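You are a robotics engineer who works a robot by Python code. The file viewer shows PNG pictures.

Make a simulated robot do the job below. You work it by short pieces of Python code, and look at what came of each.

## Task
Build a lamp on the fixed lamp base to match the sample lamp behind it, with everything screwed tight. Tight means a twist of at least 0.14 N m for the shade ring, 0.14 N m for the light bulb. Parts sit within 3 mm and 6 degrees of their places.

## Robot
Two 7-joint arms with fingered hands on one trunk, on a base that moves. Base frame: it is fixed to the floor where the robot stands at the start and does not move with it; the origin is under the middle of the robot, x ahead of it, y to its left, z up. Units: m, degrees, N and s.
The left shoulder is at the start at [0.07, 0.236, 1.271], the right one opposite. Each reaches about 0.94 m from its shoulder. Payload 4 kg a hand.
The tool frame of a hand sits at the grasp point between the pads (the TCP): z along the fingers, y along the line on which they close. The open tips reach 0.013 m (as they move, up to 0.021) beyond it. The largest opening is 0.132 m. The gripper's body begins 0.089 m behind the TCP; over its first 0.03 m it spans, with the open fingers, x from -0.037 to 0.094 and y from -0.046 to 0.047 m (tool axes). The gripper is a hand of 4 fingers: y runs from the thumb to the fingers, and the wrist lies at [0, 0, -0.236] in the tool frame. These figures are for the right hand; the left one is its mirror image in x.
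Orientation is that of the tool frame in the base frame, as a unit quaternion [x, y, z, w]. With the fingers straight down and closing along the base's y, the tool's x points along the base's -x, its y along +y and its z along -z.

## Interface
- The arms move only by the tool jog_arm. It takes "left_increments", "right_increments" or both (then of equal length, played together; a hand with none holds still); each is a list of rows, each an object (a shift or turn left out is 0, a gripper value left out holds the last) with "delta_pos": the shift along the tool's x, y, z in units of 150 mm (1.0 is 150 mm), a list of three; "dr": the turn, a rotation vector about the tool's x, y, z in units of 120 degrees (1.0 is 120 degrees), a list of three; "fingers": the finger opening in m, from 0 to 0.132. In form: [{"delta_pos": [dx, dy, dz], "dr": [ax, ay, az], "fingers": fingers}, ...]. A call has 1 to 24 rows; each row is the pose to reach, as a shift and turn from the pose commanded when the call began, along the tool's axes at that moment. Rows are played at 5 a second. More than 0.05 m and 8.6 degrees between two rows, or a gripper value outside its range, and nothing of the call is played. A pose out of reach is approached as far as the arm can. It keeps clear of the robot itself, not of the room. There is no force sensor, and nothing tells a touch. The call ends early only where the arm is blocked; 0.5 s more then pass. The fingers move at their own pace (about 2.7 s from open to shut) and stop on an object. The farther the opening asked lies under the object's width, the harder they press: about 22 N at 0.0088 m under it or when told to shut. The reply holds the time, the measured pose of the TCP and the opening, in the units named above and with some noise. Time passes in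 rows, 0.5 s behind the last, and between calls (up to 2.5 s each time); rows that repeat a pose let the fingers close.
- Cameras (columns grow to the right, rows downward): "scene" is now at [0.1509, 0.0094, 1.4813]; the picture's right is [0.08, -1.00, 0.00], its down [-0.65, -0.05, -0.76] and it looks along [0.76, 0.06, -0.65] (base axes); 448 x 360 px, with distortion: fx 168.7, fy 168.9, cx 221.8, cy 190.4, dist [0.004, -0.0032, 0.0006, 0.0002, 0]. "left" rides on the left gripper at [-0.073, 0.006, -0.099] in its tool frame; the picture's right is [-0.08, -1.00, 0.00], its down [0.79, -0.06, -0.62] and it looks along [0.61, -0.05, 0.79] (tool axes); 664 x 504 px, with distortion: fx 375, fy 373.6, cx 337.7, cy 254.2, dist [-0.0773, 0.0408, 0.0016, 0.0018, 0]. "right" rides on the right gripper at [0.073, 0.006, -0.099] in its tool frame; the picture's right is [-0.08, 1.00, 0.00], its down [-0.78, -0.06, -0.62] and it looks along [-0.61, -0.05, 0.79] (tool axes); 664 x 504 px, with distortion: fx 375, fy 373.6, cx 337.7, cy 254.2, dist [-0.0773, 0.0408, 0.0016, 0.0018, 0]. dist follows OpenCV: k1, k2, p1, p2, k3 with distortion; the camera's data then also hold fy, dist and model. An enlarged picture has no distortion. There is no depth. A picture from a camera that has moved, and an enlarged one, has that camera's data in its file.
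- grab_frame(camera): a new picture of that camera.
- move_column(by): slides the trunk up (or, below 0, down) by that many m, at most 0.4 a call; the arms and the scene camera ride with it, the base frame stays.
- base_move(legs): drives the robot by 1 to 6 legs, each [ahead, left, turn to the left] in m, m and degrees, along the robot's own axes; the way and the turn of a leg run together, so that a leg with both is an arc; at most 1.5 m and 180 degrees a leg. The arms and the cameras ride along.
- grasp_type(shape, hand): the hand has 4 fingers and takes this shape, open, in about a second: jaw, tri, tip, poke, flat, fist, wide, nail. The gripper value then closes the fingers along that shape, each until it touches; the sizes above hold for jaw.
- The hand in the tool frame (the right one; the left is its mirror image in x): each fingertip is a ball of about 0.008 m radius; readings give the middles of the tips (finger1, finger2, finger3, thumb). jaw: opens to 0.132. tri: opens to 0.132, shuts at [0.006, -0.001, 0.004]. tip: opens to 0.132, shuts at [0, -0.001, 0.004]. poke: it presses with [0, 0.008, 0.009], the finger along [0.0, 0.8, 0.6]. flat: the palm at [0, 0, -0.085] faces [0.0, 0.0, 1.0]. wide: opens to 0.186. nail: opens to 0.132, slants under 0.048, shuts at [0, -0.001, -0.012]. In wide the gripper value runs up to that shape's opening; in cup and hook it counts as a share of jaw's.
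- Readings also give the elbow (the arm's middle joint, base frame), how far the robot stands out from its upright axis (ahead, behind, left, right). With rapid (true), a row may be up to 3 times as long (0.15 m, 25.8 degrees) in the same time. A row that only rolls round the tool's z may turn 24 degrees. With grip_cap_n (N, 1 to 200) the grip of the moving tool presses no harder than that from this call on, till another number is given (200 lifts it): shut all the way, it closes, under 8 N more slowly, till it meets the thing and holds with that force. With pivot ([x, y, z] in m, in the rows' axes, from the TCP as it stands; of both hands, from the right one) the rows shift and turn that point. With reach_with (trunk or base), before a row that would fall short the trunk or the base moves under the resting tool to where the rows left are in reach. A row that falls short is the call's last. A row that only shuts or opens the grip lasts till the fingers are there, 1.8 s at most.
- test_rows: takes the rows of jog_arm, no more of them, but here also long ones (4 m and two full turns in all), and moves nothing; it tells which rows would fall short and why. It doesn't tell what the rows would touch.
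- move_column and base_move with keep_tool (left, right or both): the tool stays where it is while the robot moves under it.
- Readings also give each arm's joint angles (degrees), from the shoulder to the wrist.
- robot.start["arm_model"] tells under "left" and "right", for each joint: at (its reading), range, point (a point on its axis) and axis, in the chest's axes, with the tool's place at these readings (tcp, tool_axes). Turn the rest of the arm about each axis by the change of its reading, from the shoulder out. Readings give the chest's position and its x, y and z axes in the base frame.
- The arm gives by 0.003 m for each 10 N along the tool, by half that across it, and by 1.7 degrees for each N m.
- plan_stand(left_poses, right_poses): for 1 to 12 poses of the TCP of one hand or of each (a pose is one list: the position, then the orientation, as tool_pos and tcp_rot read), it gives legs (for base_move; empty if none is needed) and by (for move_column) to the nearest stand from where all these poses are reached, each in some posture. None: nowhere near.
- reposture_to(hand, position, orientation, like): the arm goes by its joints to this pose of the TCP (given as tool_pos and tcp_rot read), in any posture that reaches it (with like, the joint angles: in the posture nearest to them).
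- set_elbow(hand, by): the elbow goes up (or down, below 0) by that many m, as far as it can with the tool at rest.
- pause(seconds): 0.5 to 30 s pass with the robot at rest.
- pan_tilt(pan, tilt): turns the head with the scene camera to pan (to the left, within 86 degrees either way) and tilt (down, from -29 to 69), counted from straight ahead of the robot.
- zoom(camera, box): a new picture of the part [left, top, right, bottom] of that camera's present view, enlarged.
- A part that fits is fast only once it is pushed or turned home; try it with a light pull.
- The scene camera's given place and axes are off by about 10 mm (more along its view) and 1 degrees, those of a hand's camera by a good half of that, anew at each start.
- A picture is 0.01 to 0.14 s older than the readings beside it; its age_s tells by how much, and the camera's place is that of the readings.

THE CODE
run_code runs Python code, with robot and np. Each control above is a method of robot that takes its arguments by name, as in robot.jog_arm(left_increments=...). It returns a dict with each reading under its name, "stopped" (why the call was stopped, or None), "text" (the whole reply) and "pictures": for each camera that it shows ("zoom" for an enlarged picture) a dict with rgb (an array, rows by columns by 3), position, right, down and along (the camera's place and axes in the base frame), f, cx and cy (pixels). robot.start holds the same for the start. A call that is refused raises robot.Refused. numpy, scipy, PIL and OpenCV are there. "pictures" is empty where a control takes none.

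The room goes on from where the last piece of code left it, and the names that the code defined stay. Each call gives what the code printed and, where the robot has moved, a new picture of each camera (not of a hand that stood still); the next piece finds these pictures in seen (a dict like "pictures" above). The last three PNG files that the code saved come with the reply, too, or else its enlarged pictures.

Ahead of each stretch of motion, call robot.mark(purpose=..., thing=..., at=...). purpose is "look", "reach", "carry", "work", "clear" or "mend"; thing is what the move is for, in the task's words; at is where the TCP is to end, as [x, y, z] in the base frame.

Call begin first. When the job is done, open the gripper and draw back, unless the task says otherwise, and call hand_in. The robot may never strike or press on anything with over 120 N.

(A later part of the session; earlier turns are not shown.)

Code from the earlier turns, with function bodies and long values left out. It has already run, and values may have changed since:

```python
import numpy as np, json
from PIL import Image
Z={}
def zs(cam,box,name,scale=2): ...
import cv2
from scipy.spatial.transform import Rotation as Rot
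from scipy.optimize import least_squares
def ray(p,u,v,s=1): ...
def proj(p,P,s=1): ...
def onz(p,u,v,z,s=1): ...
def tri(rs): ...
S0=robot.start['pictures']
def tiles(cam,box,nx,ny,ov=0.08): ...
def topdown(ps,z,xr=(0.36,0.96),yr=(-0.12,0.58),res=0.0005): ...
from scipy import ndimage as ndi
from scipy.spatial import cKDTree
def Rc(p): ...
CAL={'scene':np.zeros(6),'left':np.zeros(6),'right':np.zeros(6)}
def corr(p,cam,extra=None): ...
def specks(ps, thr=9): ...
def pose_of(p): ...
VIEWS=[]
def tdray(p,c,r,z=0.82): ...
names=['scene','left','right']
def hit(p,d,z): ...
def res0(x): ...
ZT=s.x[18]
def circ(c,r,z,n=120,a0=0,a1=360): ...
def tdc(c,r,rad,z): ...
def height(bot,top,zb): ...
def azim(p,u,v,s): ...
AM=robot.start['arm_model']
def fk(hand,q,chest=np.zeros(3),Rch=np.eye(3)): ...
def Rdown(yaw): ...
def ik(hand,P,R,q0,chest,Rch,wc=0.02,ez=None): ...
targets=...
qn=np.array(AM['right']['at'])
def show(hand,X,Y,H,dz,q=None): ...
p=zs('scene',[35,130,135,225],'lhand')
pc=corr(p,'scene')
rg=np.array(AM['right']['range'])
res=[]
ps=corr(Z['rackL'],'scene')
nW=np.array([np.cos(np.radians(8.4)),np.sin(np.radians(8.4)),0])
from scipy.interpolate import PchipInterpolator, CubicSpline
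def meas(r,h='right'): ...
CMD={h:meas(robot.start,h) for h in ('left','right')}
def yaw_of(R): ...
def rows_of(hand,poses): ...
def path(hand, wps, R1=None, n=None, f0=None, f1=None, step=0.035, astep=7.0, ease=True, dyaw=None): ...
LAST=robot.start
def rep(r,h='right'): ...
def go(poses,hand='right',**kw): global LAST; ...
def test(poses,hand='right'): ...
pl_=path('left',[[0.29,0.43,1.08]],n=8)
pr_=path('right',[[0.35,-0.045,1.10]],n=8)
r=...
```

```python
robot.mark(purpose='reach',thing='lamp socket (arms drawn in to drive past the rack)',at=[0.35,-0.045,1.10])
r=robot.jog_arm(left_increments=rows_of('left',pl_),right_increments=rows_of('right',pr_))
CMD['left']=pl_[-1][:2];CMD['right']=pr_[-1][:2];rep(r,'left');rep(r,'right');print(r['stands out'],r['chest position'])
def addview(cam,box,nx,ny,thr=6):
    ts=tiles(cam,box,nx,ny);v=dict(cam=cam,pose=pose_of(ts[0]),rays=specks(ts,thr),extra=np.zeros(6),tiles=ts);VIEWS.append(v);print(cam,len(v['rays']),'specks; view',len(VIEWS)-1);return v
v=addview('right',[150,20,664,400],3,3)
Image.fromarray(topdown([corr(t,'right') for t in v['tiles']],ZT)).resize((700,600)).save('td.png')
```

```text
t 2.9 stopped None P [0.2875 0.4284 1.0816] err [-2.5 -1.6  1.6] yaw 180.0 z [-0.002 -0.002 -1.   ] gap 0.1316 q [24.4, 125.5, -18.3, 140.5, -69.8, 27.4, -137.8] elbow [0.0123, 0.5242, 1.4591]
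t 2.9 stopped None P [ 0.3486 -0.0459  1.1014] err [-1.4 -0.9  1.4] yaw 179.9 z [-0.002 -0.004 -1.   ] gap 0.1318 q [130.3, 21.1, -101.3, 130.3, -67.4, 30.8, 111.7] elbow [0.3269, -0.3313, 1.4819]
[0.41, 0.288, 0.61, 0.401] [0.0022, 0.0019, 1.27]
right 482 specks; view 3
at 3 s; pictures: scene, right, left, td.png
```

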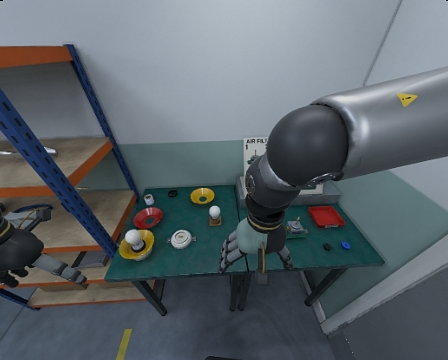

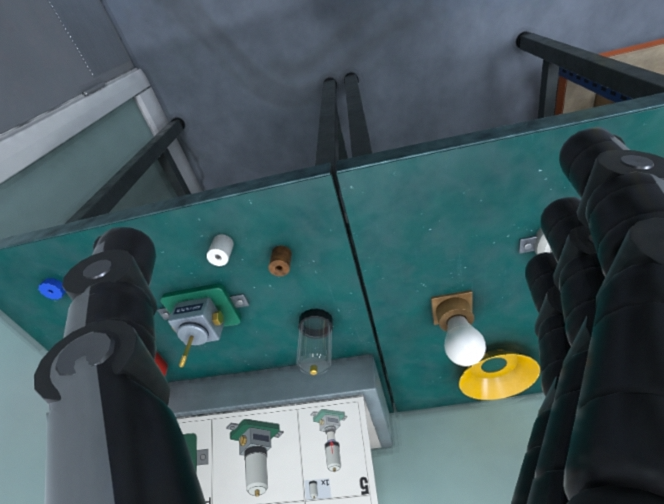

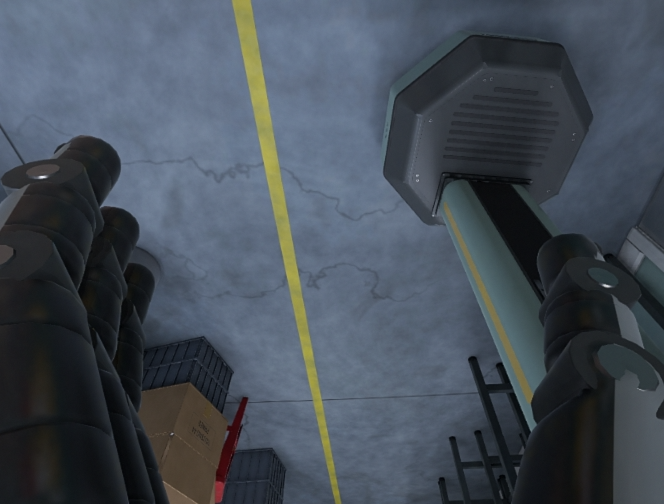

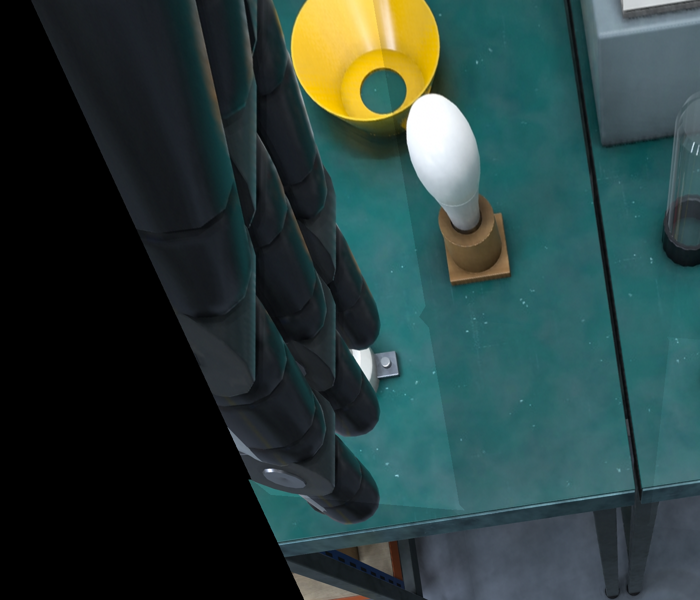

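```python
th=np.radians(23);V=np.array([[np.sin(th),-(1-np.cos(th))],[1-np.cos(th),np.sin(th)]])/th
leg=np.linalg.solve(V,[0.215,0.22]);print(leg)
robot.mark(purpose='reach',thing='lamp socket',at=[0.555,0.315,1.10])
r=robot.base_move(legs=[[float(leg[0]),float(leg[1]),23]]);LAST=r;print(r['text'])
```

```text
[0.2563 0.1739]
time: 5.5
left_tool_pos: [0.3085, 0.7279, 1.0807]
left_tcp_rot: [-0.199, 0.98, -0.001, -0.001]
left_finger_gap: 0.1316
left_shape: jaw
left_fingertips: [[-0.0226, 0.0739, 0.0055], [-0.0003, 0.0738, 0.0047], [0.0231, 0.0746, 0.0049], [-0.0001, -0.076, 0.0045]]
left_joint angles: [24.5, 125.6, -18.2, 140.6, -69.8, 27.5, -137.8]
left_elbow: [0.0235, 0.7095, 1.461]
right_tool_pos: [0.5504, 0.3161, 1.1007]
right_tcp_rot: [-0.2, 0.98, -0.001, -0.002]
right_finger_gap: 0.1318
right_shape: jaw
right_fingertips: [[0.0227, 0.0741, 0.0057], [-0.0005, 0.0741, 0.0059], [-0.0241, 0.0744, 0.0052], [-0.0003, -0.0755, 0.0045]]
right_joint angles: [130.3, 21.1, -101.3, 130.4, -67.4, 30.8, 111.7]
right_elbow: [0.6434, 0.0442, 1.4838]
trunk travel left (down, up): [-0.75, 0.19]
robot x, y, heading: [0.2152, 0.2207, 23.1]
stands out: [0.41, 0.288, 0.611, 0.401]
chest position: [0.2138, 0.2245, 1.2708]
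chest axes: [[0.9206, 0.3905, -0.0022], [-0.3905, 0.9206, -0.0017], [0.0014, 0.0024, 1.0]]
head pan, tilt: [4.5, 40.1]
at 6 s; pictures: scene, right, left
```

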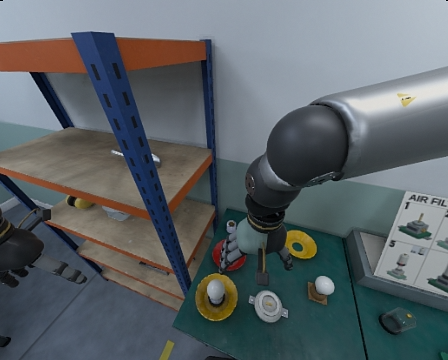

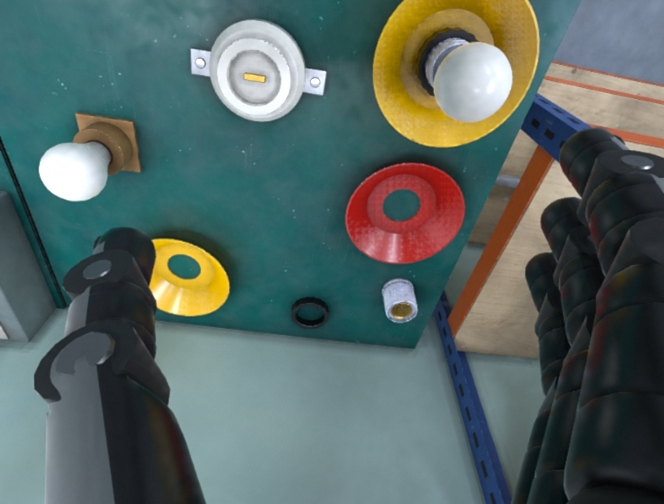

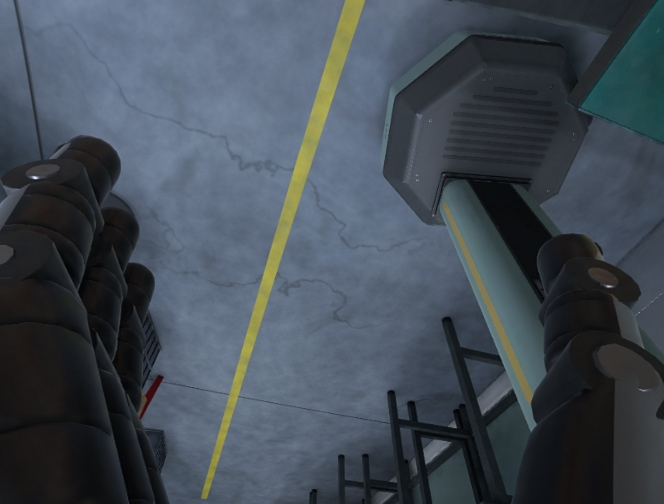

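```python
CMD['right']=meas(r);CMD['left']=meas(r,'left')
v4=addview('right',[0,0,560,350],4,3);v5=addview('scene',[175,205,365,358],3,3)
zs('right',[180,10,335,128],'b1');zs('right',[350,265,450,341],'s1');zs('right',[260,275,360,351],'r1')
```

```text
right 211 specks; view 4
scene 297 specks; view 5
b1 1490.4 663.7 1012.7 (504, 664, 3)
s1 2458.2 -79.4 -71.3 (504, 664, 3)
r1 2455.5 515.5 -136.7 (504, 664, 3)
at 6 s; pictures: b1.png, s1.png, r1.png
```

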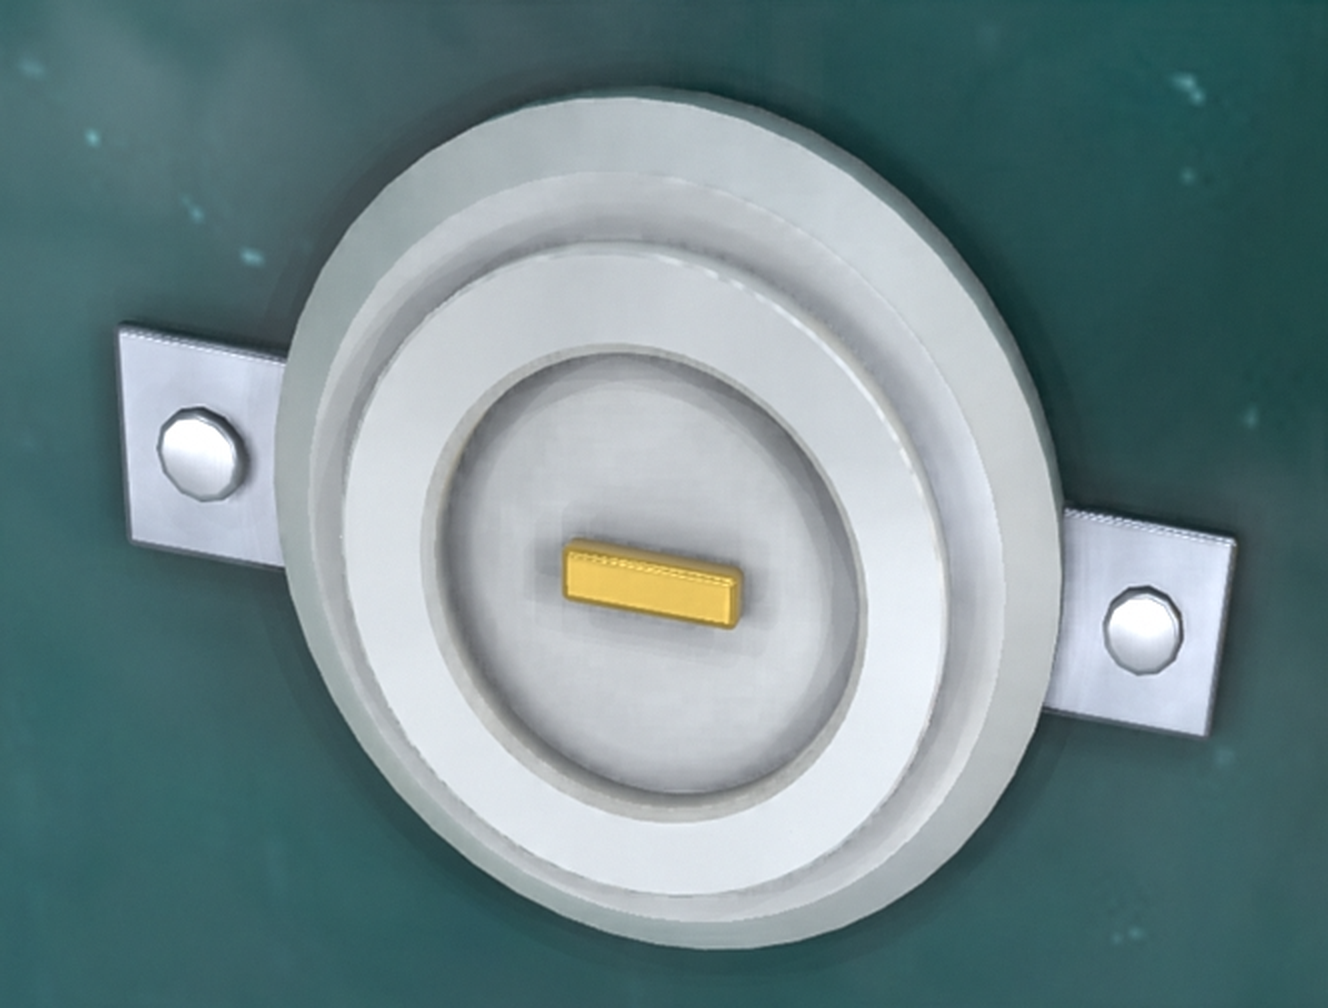

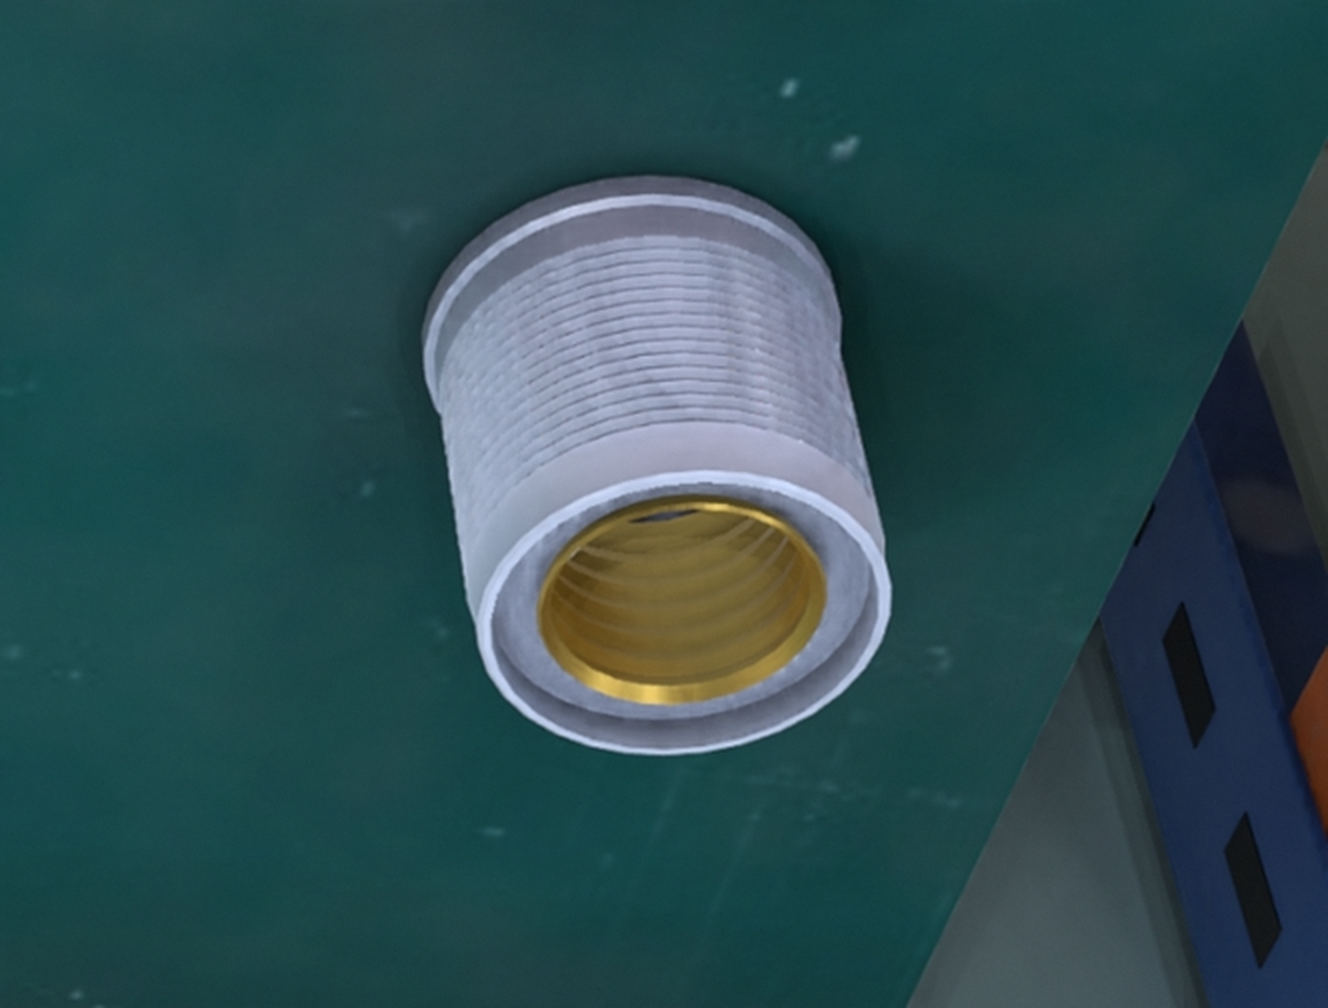

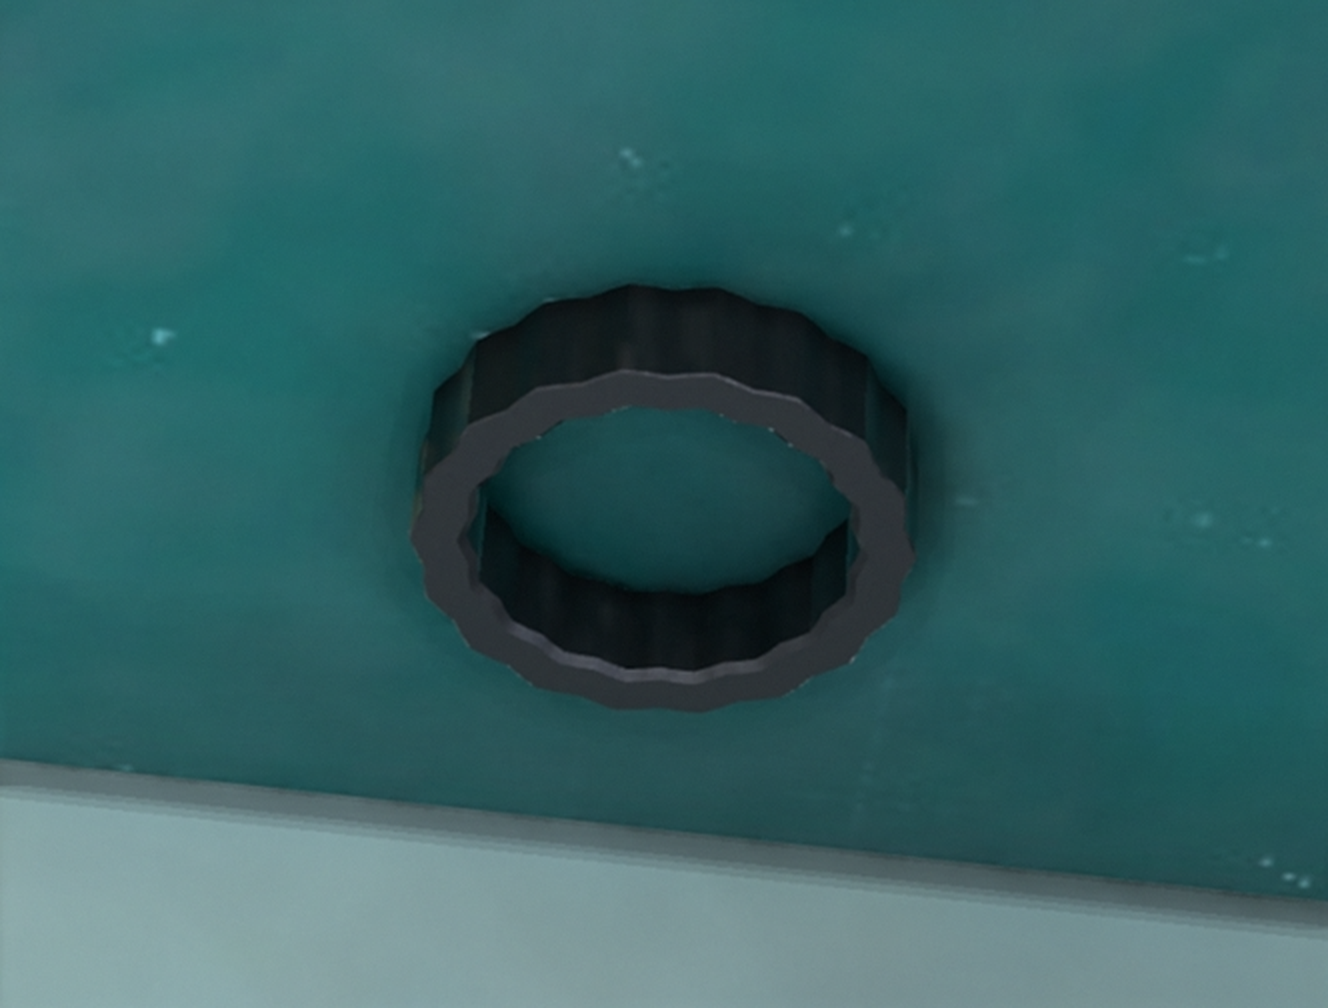

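```python
def vpose(v): return corr(v['pose'],v['cam'],v['extra'])
def vhits(v,z=None):
    p=vpose(v);D=v['rays']@Rc(p).T;return (p['position']+D*((ZT if z is None else z)-p['position'][2])/D[:,2:3])[:,:2]
e1=np.array([np.cos(np.radians(8.4)),np.sin(np.radians(8.4))]);e2=np.array([-e1[1],e1[0]])
def dedupe(v):
    if len(v['rays'])==0: return
    H=vhits(v);ok=(H@e1>0.465)&(H@e1<1.0)&(H@e2<0.43)&(H@e2>-0.3);v['rays']=v['rays'][ok];H=H[ok]
    used=np.zeros(len(H),bool);out=[];t=cKDTree(H)
    for i in range(len(H)):
        if used[i]: continue
        j=[k for k in t.query_ball_point(H[i],0.0008) if not used[k]];used[j]=True;d=v['rays'][j].mean(0);out.append(d/np.linalg.norm(d))
    v['rays']=np.array(out).reshape(-1,3)
def match(tol,vote=0.0):
    prs=[];Hs=[vhits(v) for v in VIEWS]
    for a in range(len(VIEWS)):
        for b in range(a+1,len(VIEWS)):
            A,B=Hs[a],Hs[b]
            if len(A)<3 or len(B)<3: continue
            sh=np.zeros(2)
            if vote:
                d=(A[:,None]-B[None]).reshape(-1,2);d=d[np.linalg.norm(d,axis=1)<vote]
                if len(d)<4: continue
                c=np.array([len(x) for x in cKDTree(d).query_ball_point(d,tol)]);k=c.argmax()
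                if c[k]<4: continue
                sh=d[np.linalg.norm(d-d[k],axis=1)<tol].mean(0)
            da,ia=cKDTree(B+sh).query(A);db,ib=cKDTree(A).query(B+sh)
            ii=np.array([i for i in range(len(A)) if da[i]<tol and ib[ia[i]]==i],int)
            if len(ii)>=4: prs.append((a,b,ii,ia[ii]))
    return prs
EXTRA=[]
def BA(prs,verbose=True):
    global ZT
    n=len(VIEWS)
    def setx(x):
        global ZT
        for i,nm in enumerate(names): CAL[nm]=x[6*i:6*i+6].copy()
        ZT=x[18]
        for i,v in enumerate(VIEWS): v['extra']=x[19+6*i:25+6*i].copy()
    def f(x):
        setx(x);Hs=[vhits(v) for v in VIEWS];r=[]
        for a,b,i,j in prs:
            e=(Hs[a][i]-Hs[b][j])/0.0004;m=np.linalg.norm(e,axis=1,keepdims=True);r.append((e/np.sqrt(np.sqrt(1+m**2))).ravel())
        r+=[x[:3]/0.007,x[3:6]/0.012]
        for i in (1,2): r+=[x[6*i:6*i+3]/0.004,x[6*i+3:6*i+6]/0.007]
        E=x[19:].reshape(n,6);r+=[(E[:,:3]/0.0006).ravel(),(E[:,3:]/0.0015).ravel()]
        for g in EXTRA: r.append(g())
        return np.concatenate(r)
    x0=np.concatenate([CAL[nm] for nm in names]+[[ZT]]+[v['extra'] for v in VIEWS])
    s=least_squares(f,x0,x_scale=0.001,max_nfev=15);setx(s.x);sd=np.sqrt(np.diag(np.linalg.inv(s.jac.T@s.jac)))
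    if verbose:
        Hs=[vhits(v) for v in VIEWS]
        print('pairs',[(a,b,len(i),round(float(np.median(np.linalg.norm(Hs[a][i]-Hs[b][j],axis=1)))*1000,2)) for a,b,i,j in prs][-14:])
        print('right',CAL['right']*1000,'sd',sd[12:18]*1000);print('scene',CAL['scene']*1000,'ZT %.4f +- %.4f'%(ZT,sd[18]))
        for i,v in list(enumerate(VIEWS))[-6:]: print(i,v['cam'],(v['extra']*1000).round(2))
for v in VIEWS: dedupe(v)
print([len(v['rays']) for v in VIEWS])
BA(match(0.002,0.012),False);BA(match(0.002),False);BA(match(0.0012))
```

```text
[131, 20, 209, 179, 131, 140]
pairs [(0, 2, 59, 0.11), (0, 3, 49, 0.13), (0, 4, 57, 0.14), (0, 5, 77, 0.14), (1, 2, 12, 0.06), (1, 3, 6, 0.08), (1, 4, 6, 0.1), (1, 5, 20, 0.08), (2, 3, 78, 0.1), (2, 4, 30, 0.12), (2, 5, 57, 0.11), (3, 4, 25, 0.12), (3, 5, 48, 0.13), (4, 5, 54, 0.1)]
right [-2.1202  1.048  -0.8425 -4.9339  8.536   5.9615] sd [2.457  2.532  2.6628 1.0662 1.8463 2.1821]
scene [  2.026   -5.4407   1.0781  -1.4675 -21.7234   0.8696] ZT 0.8060 +- 0.0030
0 scene [-0.06  0.16  0.11  1.04 -0.25 -0.44]
1 left [-0.01  0.04  0.1   0.23 -0.06  0.17]
2 right [ 0.32 -0.2   0.09 -1.37  0.1   0.8 ]
3 right [-0.26  0.33 -0.36 -1.53  0.23 -0.3 ]
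4 right [-0.1  -0.11  0.25  2.67  0.06 -0.23]
5 scene [ 0.08 -0.2  -0.1  -1.06 -0.09  0.46]
at 6 s; pictures: none, as the robot has not moved
```

```python
def CV(name,vi):
    v=VIEWS[vi];assert np.allclose(Z[name]['position'],v['pose']['position'],atol=2e-4),'other view'
    return corr(Z[name],v['cam'],v['extra'])
def overlay(p,curves,name,scale=2,pts=None):
    im=cv2.resize(p['rgb'],None,fx=scale,fy=scale,interpolation=cv2.INTER_CUBIC).copy()
    for c in curves:
        for u,v in proj(p,c,scale):
            if abs(u)<1e4 and abs(v)<1e4: cv2.circle(im,(int(u*16),int(v*16)),16,(255,0,255),-1,cv2.LINE_AA,4)
    Image.fromarray(im).save(name+'.png')
def edges(p,C,w=6,sign=0,thr=2.0,ch=None):
    # strongest step along the outward normal of projected closed curve C
    uv=proj(p,C);t=np.gradient(uv,axis=0);nrm=np.stack([t[:,1],-t[:,0]],1);nrm/=np.linalg.norm(nrm,axis=1,keepdims=True)
    cen=proj(p,CEN(C))[0]
    if ((uv-cen)*nrm).sum()<0: nrm=-nrm
    im=p['rgb'].astype(np.float32);g=ndi.gaussian_filter(im.mean(2) if ch is None else im@np.array(ch,np.float32),0.7);s=np.arange(-w,w+0.01,0.25);out=[]
    for q,nn in zip(uv,nrm):
        L=q+s[:,None]*nn
        if L.min()<1 or L[:,0].max()>g.shape[1]-2 or L[:,1].max()>g.shape[0]-2: continue
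        d=np.gradient(ndi.map_coordinates(g,[L[:,1],L[:,0]],order=3,prefilter=False))*4;d=np.abs(d) if sign==0 else sign*d;k=d.argmax()
        if d[k]>thr and 0<k<len(s)-1: out.append(L[k])
    return np.array(out).reshape(-1,2)
def CEN(C):
    a,b,c=C[0],C[len(C)//3],C[2*len(C)//3];u=b-a;v=c-a;n=np.cross(u,v)
    return a+(np.cross(n,u)*(v@v)+np.cross(v,n)*(u@u))/(2*n@n)
def rays_of(p,uv):
    D=np.stack([(uv[:,0]-p['cx'])/p['f'],(uv[:,1]-p['cy'])/p['f'],np.ones(len(uv))],1)@Rc(p).T;return D
def fitcirc(obs,c,r,z,fix='',ws=(8,4,2.5),verbose=True):
    # obs: (picture, sign, arcs, channel)
    x=np.array([c[0],c[1],r,z]);free=[i for i,k in enumerate('xyrz') if k not in fix]
    for w in ws:
        E=[]
        for o in obs:
            p,sg=o[0],o[1];arcs=o[2] if len(o)>2 and o[2] else [(0,360)]
            uv=np.concatenate([edges(p,circ(x[:2],x[2],x[3],max(8,int((a1-a0)/2.5)),a0,a1),w,sg,ch=o[3] if len(o)>3 else None) for a0,a1 in arcs]);E.append((p['position'],rays_of(p,uv)))
        def f(y):
            xx=x.copy();xx[free]=y
            return np.concatenate([np.linalg.norm((o+D*(xx[3]-o[2])/D[:,2:3])[:,:2]-xx[:2],axis=1)-xx[2] for o,D in E])*1000
        s=least_squares(f,x[free],loss='cauchy',f_scale=0.15,x_scale=0.001);x[free]=s.x
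    if verbose: print('c',x[:2],'dia %.4f z %.4f (h %.4f)'%(2*x[2],x[3],x[3]-ZT),'n',[len(D) for o,D in E],'med %.2f'%np.median(np.abs(s.fun)))
    return x
zs('scene',[245,285,292,325],'b2')
pb1,pb2,pb0=CV('b1',4),CV('b2',5),CV('base',0)
Pb,e=tri([ray(pb1,652,589,2),ray(pb0,409,290,2)]);print('contact top',Pb,e,Pb[2]-ZT)
overlay(pb1,[circ(Pb,0.025,ZT+0.028),circ(Pb,0.0335,ZT+0.028)],'o1')
pf=corr(r['pictures']['right'],'right');P,R=meas(r)
cs=[]
for t in r['right_fingertips']:
    T=P+R@np.array(t);d=T-pf['position'];d/=np.linalg.norm(d);a=np.cross(d,[0,0,1]);a/=np.linalg.norm(a);b=np.cross(d,a);an=np.linspace(0,6.28,50)
    cs.append(T+0.008*(np.outer(np.cos(an),a)+np.outer(np.sin(an),b)))
overlay(pf,cs,'o2')
```

```text
b2 1517.8 -195.0 -848.1 (358, 448, 3)
contact top [0.5834 0.2458 0.8314] [np.float64(0.0001), np.float64(0.0001)] 0.025414149464664693
Traceback (most recent call last):
  File "code21", line 46, in <module>
    pf=corr(r['pictures']['right'],'right');P,R=meas(r)
            ~~~~~~~~~~~~~^^^^^^^^^
KeyError: 'right'
at 6 s; pictures: b2.png, o1.png
```

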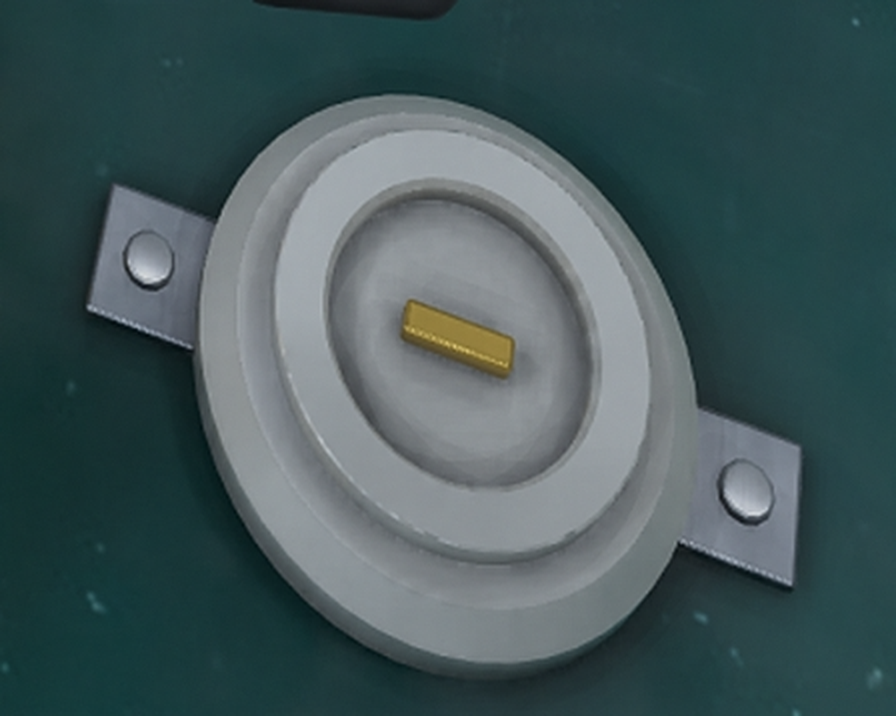

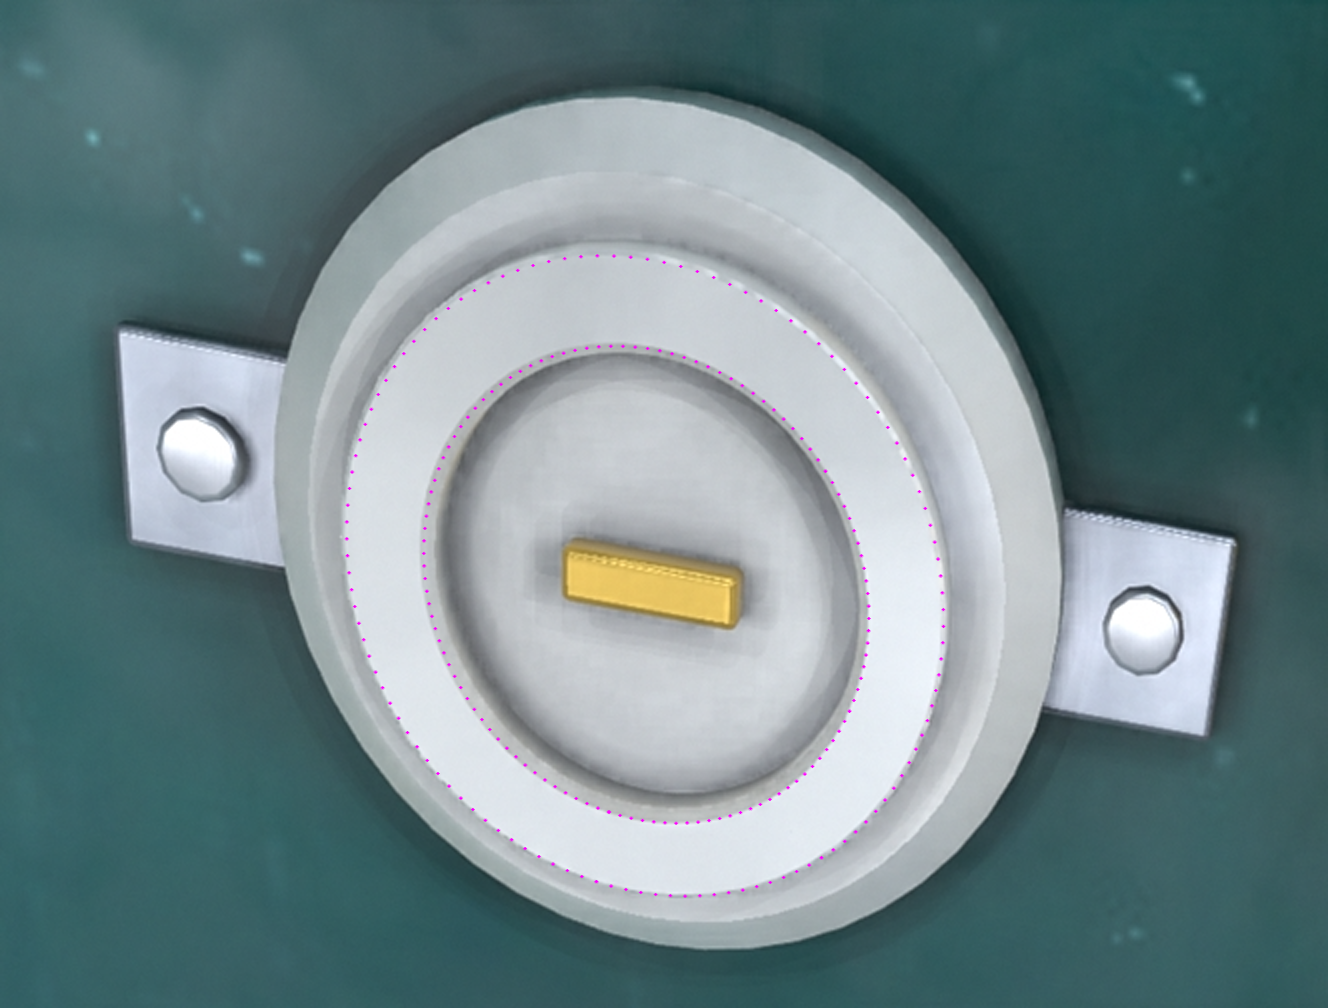

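```python
def tipcurves(rr,pf):
    P,R=meas(rr);cs=[]
    for t in rr['right_fingertips']:
        T=P+R@np.array(t);d=T-pf['position'];d/=np.linalg.norm(d);a=np.cross(d,[0,0,1]);a/=np.linalg.norm(a);b=np.cross(d,a);an=np.linspace(0,6.28,50)
        cs.append(T+0.008*(np.outer(np.cos(an),a)+np.outer(np.sin(an),b)))
    return cs
pf=corr(seen['right'],'right');overlay(pf,tipcurves(LAST,pf),'o2')
xb=fitcirc([(pb1,1),(pb2,1),(pb0,1)],Pb,0.025,ZT+0.028,ws=(2.5,2))
ps1,ps0=CV('s1',4),CV('sock2',0)
Ps,e=tri([ray(ps1,683,613,2),ray(ps0,388,296,2)]);print(Ps,e)
xs=fitcirc([(ps1,-1,[(-70,110)]),(ps0,-1,[(-60,120)])],Ps,0.0205,ZT+0.043,fix='z')
overlay(ps1,[circ(xs,xs[2],xs[3]),circ(xs,0.023,ZT),circ(xs,0.023,ZT+0.004)],'o1')
overlay(ps0,[circ(xs,xs[2],xs[3]),circ(xs,0.023,ZT),circ(xs,0.023,ZT+0.004)],'o3')
```

```text
c [0.5829 0.2457] dia 0.0501 z 0.8355 (h 0.0295) n [141, 130, 140] med 0.04
[0.8146 0.4981 0.8456] [np.float64(0.0002), np.float64(0.0002)]
c [0.8121 0.4963] dia 0.0427 z 0.8490 (h 0.0430) n [71, 72] med 0.12
at 6 s; pictures: o2.png, o1.png, o3.png
```

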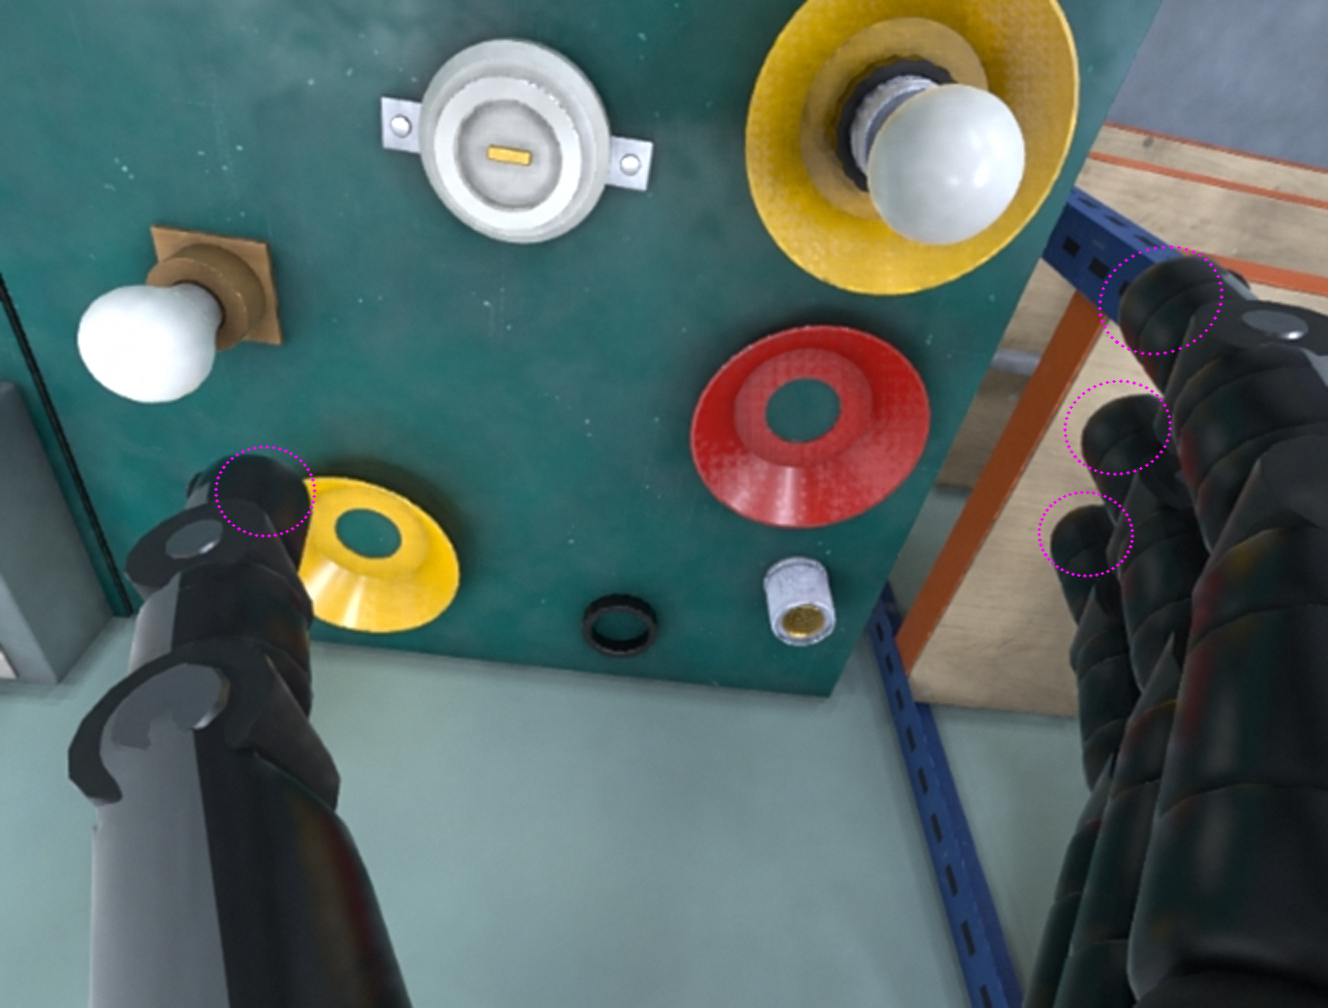

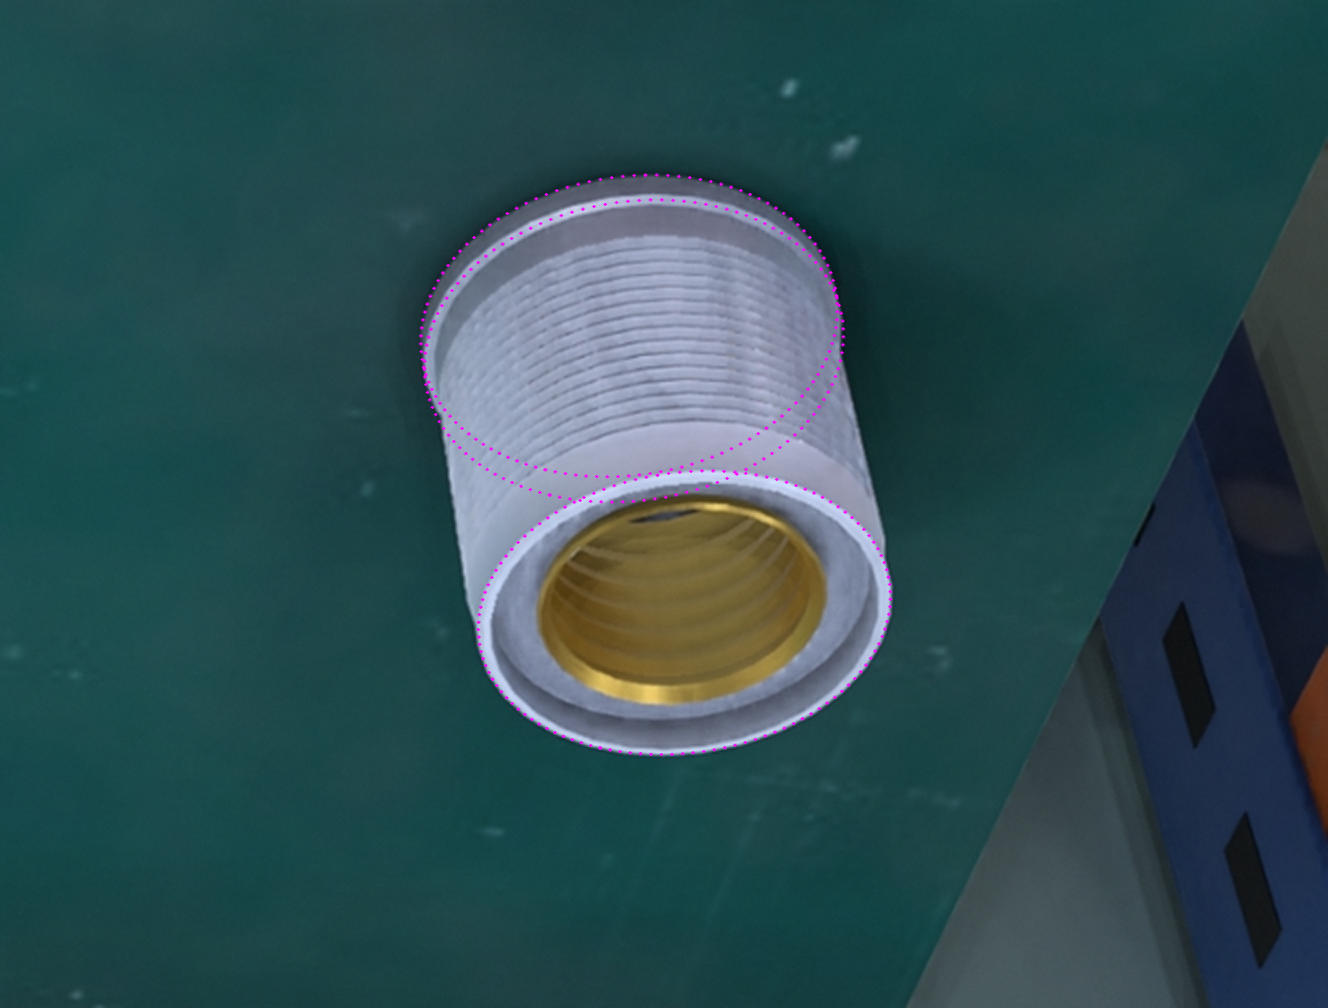

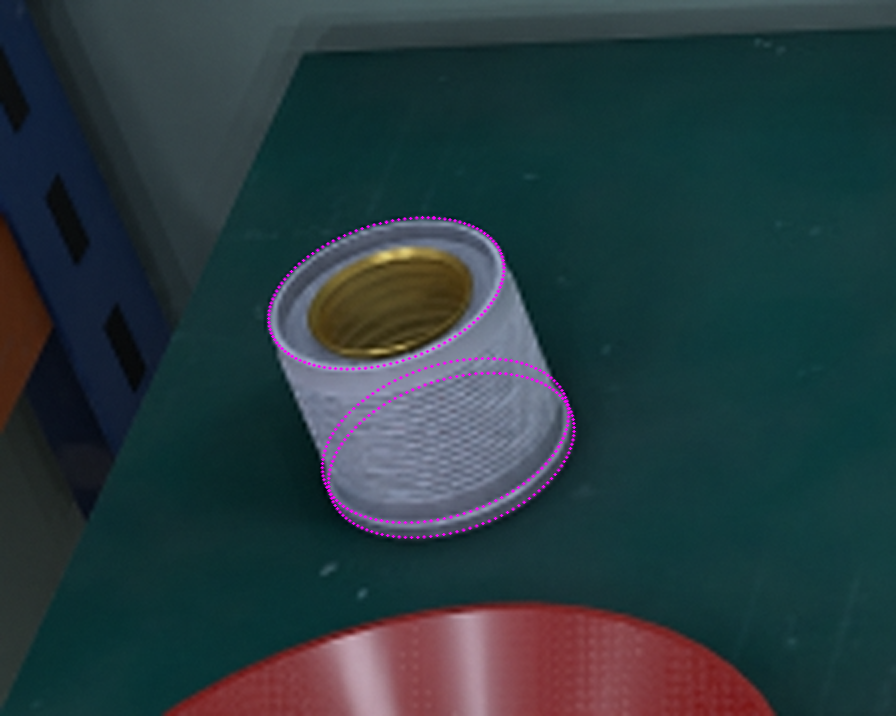

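```python
print(robot.test_rows(right_increments=[{'delta_pos':[0,0,0]}])['text'])
p1=path('right',[[0.66,0.385,1.09],[0.765,0.465,1.055]],R1=Rdown(195),f0=0.13,f1=0.075)
print(len(p1),test(p1))
ch=np.array(LAST['chest position']);Rch=np.array(LAST['chest axes']).T
print(fk('right',LAST['right_joint angles'],ch,Rch)[0],LAST['right_tool_pos'])
```

```text
every row is in reach
right fingertips at the last pose, as now bent (base frame): [[0.502, 0.375, 1.096], [0.523, 0.384, 1.096], [0.545, 0.393, 1.096], [0.581, 0.247, 1.097]]
10 every row is in reach
right fingertips at the last pose, as now bent (base frame): [[0.726, 0.53, 1.051], [0.748, 0.536, 1.051], [0.77, 0.542, 1.051], [0.787, 0.392, 1.052]]
[0.5485 0.3138 1.103 ] [0.5504, 0.3161, 1.1007]
at 6 s; pictures: scene
```

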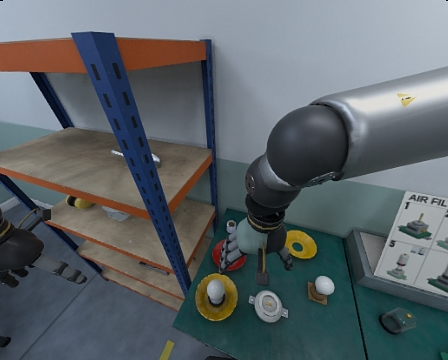

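```python
robot.mark(purpose='reach',thing='lamp socket',at=[0.812,0.496,0.832])
go(p1)
r=robot.move_column(by=-0.12);LAST=r;CMD['right']=(CMD['right'][0]+[0,0,-0.12],CMD['right'][1]);rep(r);print(r['chest position'],r['stands out'],r['right_fingertips'])
v6=addview('right',[100,0,600,400],3,3)
BA(match(0.002,0.008),False);BA(match(0.0012))
```

```text
t 8.0 stopped None P [0.7678 0.4653 1.0578] err [2.8 0.3 2.8] yaw -165.1 z [ 0.0003 -0.002  -1.    ] gap 0.0784 q [118.0, -3.1, -123.2, 67.5, -68.3, 38.6, 77.7] elbow [0.6394, 0.1981, 1.4201]
t 10.0 stopped None P [0.7668 0.4645 0.9375] err [ 1.8 -0.5  2.5] yaw -164.9 z [ 0.004   0.0005 -1.    ] gap 0.074 q [118.6, -3.1, -124.1, 68.1, -67.1, 39.1, 78.6] elbow [0.6402, 0.1918, 1.3001]
[0.2139, 0.2233, 1.1507] [0.658, 0.288, 0.611, 0.3] [[0.0228, 0.0447, 0.0053], [-0.0005, 0.0458, 0.0054], [-0.0236, 0.0452, 0.0046], [-0.0002, -0.047, 0.0031]]
right 52 specks; view 6
pairs [(0, 5, 77, 0.14), (0, 6, 15, 0.15), (1, 2, 12, 0.06), (1, 3, 6, 0.07), (1, 4, 6, 0.09), (1, 5, 20, 0.08), (2, 3, 78, 0.09), (2, 4, 32, 0.13), (2, 5, 57, 0.12), (3, 4, 25, 0.13), (3, 5, 48, 0.14), (4, 5, 54, 0.11), (4, 6, 19, 0.1), (5, 6, 6, 0.17)]
right [-5.0195  2.0545  0.0776 -4.8533  7.2552  7.5145] sd [1.9105 2.1948 2.437  1.0102 1.3532 1.4654]
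scene [  4.665   -6.5169   0.8229  -1.0983 -20.2975   2.155 ] ZT 0.8041 +- 0.0027
1 left [ 0.03 -0.01  0.06  0.26 -0.11  0.23]
2 right [ 0.24 -0.08  0.19 -1.66 -0.    0.82]
3 right [-0.3   0.21 -0.36 -1.78  0.2  -0.26]
4 right [-0.04  0.17  0.57  2.26  0.32 -0.21]
5 scene [-0.02 -0.35  0.05 -0.94 -0.06  0.41]
6 right [-0.   -0.25 -0.4   0.95 -0.18  0.  ]
at 10 s; pictures: scene, right, left, 105_zoom.png, 106_zoom.png, 107_zoom.png
```

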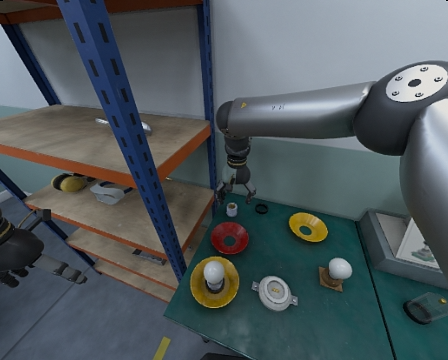

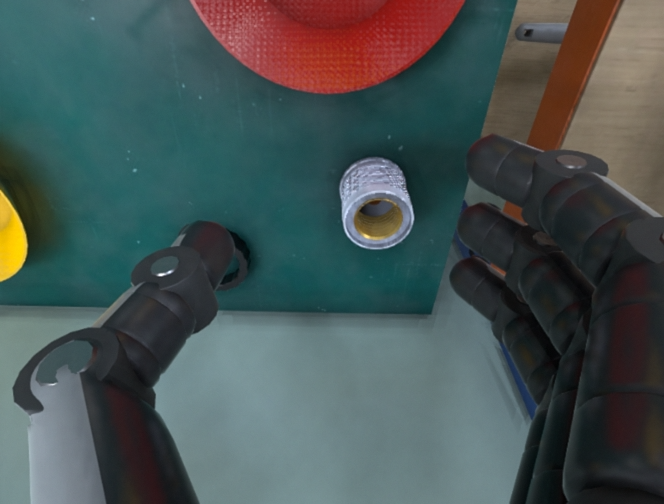

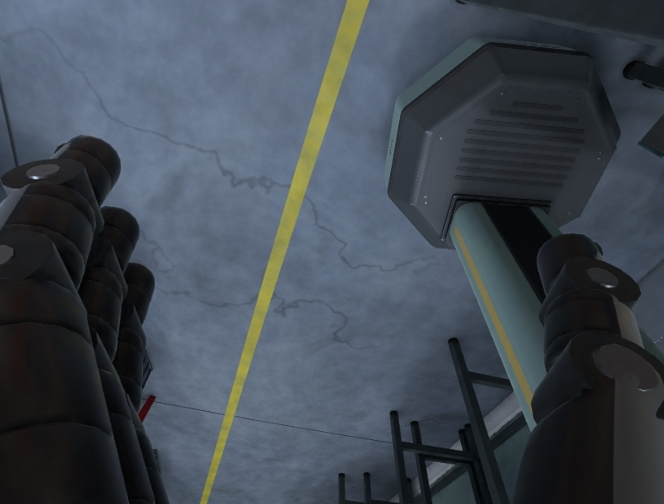

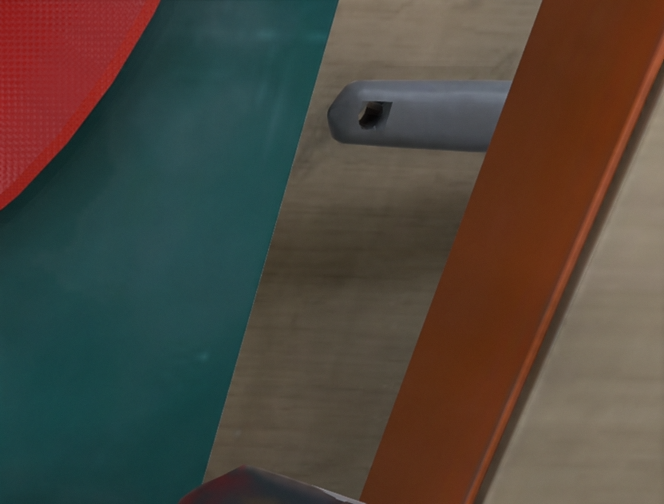

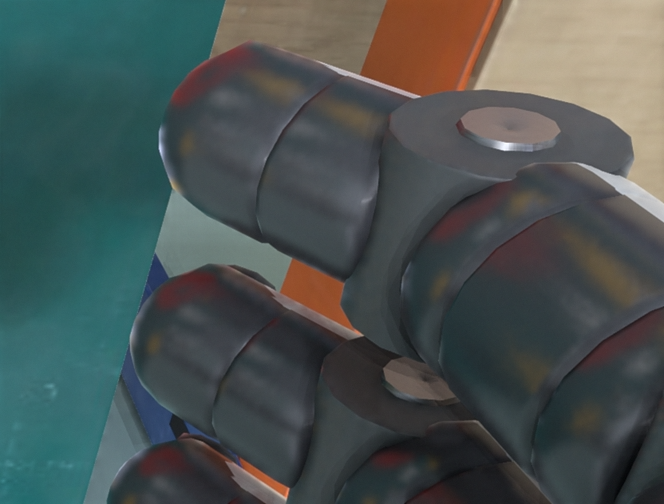

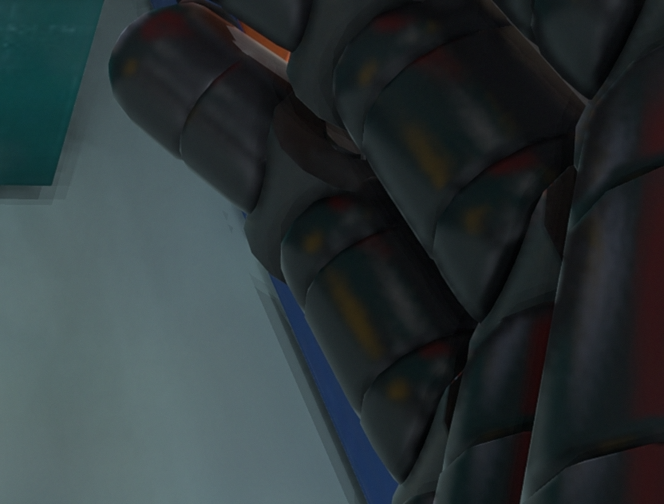

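```python
v7=addview('scene',[175,200,365,358],3,3);dedupe(v6);dedupe(v7)
BA(match(0.002,0.008),False);BA(match(0.0012))
zs('right',[320,145,440,260],'s2');zs('scene',[205,160,275,222],'h2')
ps2=CV('s2',6);ph=CV('h2',7);ps1=CV('s1',4)
xs=fitcirc([(ps2,-1,[(-70,110)]),(ps1,-1,[(-70,110)])],xs,0.0212,ZT+0.043,ws=(14,6,3))
overlay(ps2,[circ(xs,xs[2],xs[3]),circ(xs,0.023,ZT)],'o1')
overlay(ph,tipcurves(LAST,ph),'o3',3)
pf=corr(seen['right'],'right');overlay(pf,tipcurves(LAST,pf),'o2')
```

```text
scene 362 specks; view 7
pairs [(1, 7, 18, 0.08), (2, 3, 78, 0.1), (2, 4, 31, 0.13), (2, 5, 57, 0.12), (2, 7, 47, 0.12), (3, 4, 25, 0.12), (3, 5, 48, 0.14), (3, 7, 39, 0.09), (4, 5, 54, 0.11), (4, 6, 19, 0.07), (4, 7, 70, 0.1), (5, 6, 6, 0.15), (5, 7, 88, 0.12), (6, 7, 16, 0.12)]
right [-4.3375  1.8899 -0.0245 -4.8391  7.2863  7.5239] sd [1.8476 2.1603 2.4107 0.9614 1.323  1.4436]
scene [  4.0646  -6.1314   0.526   -0.8203 -20.4314   2.2729] ZT 0.8041 +- 0.0027
2 right [ 0.21 -0.17  0.15 -1.66 -0.05  0.74]
3 right [-0.33  0.11 -0.41 -1.78  0.16 -0.31]
4 right [ 0.04  0.26  0.67  2.19  0.22 -0.33]
5 scene [-0.03 -0.66  0.34 -1.05 -0.06  0.32]
6 right [-0.01 -0.17 -0.41  1.03 -0.    0.25]
7 scene [ 0.08  0.52 -0.46  0.37 -0.11  0.24]
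s2 1619.2 147.5 479.0 (504, 664, 3)
h2 975.7 118.7 175.6 (358, 448, 3)
c [0.8136 0.4949] dia 0.0432 z 0.8447 (h 0.0406) n [38, 46] med 0.14
at 10 s; pictures: o1.png, o3.png, o2.png
```

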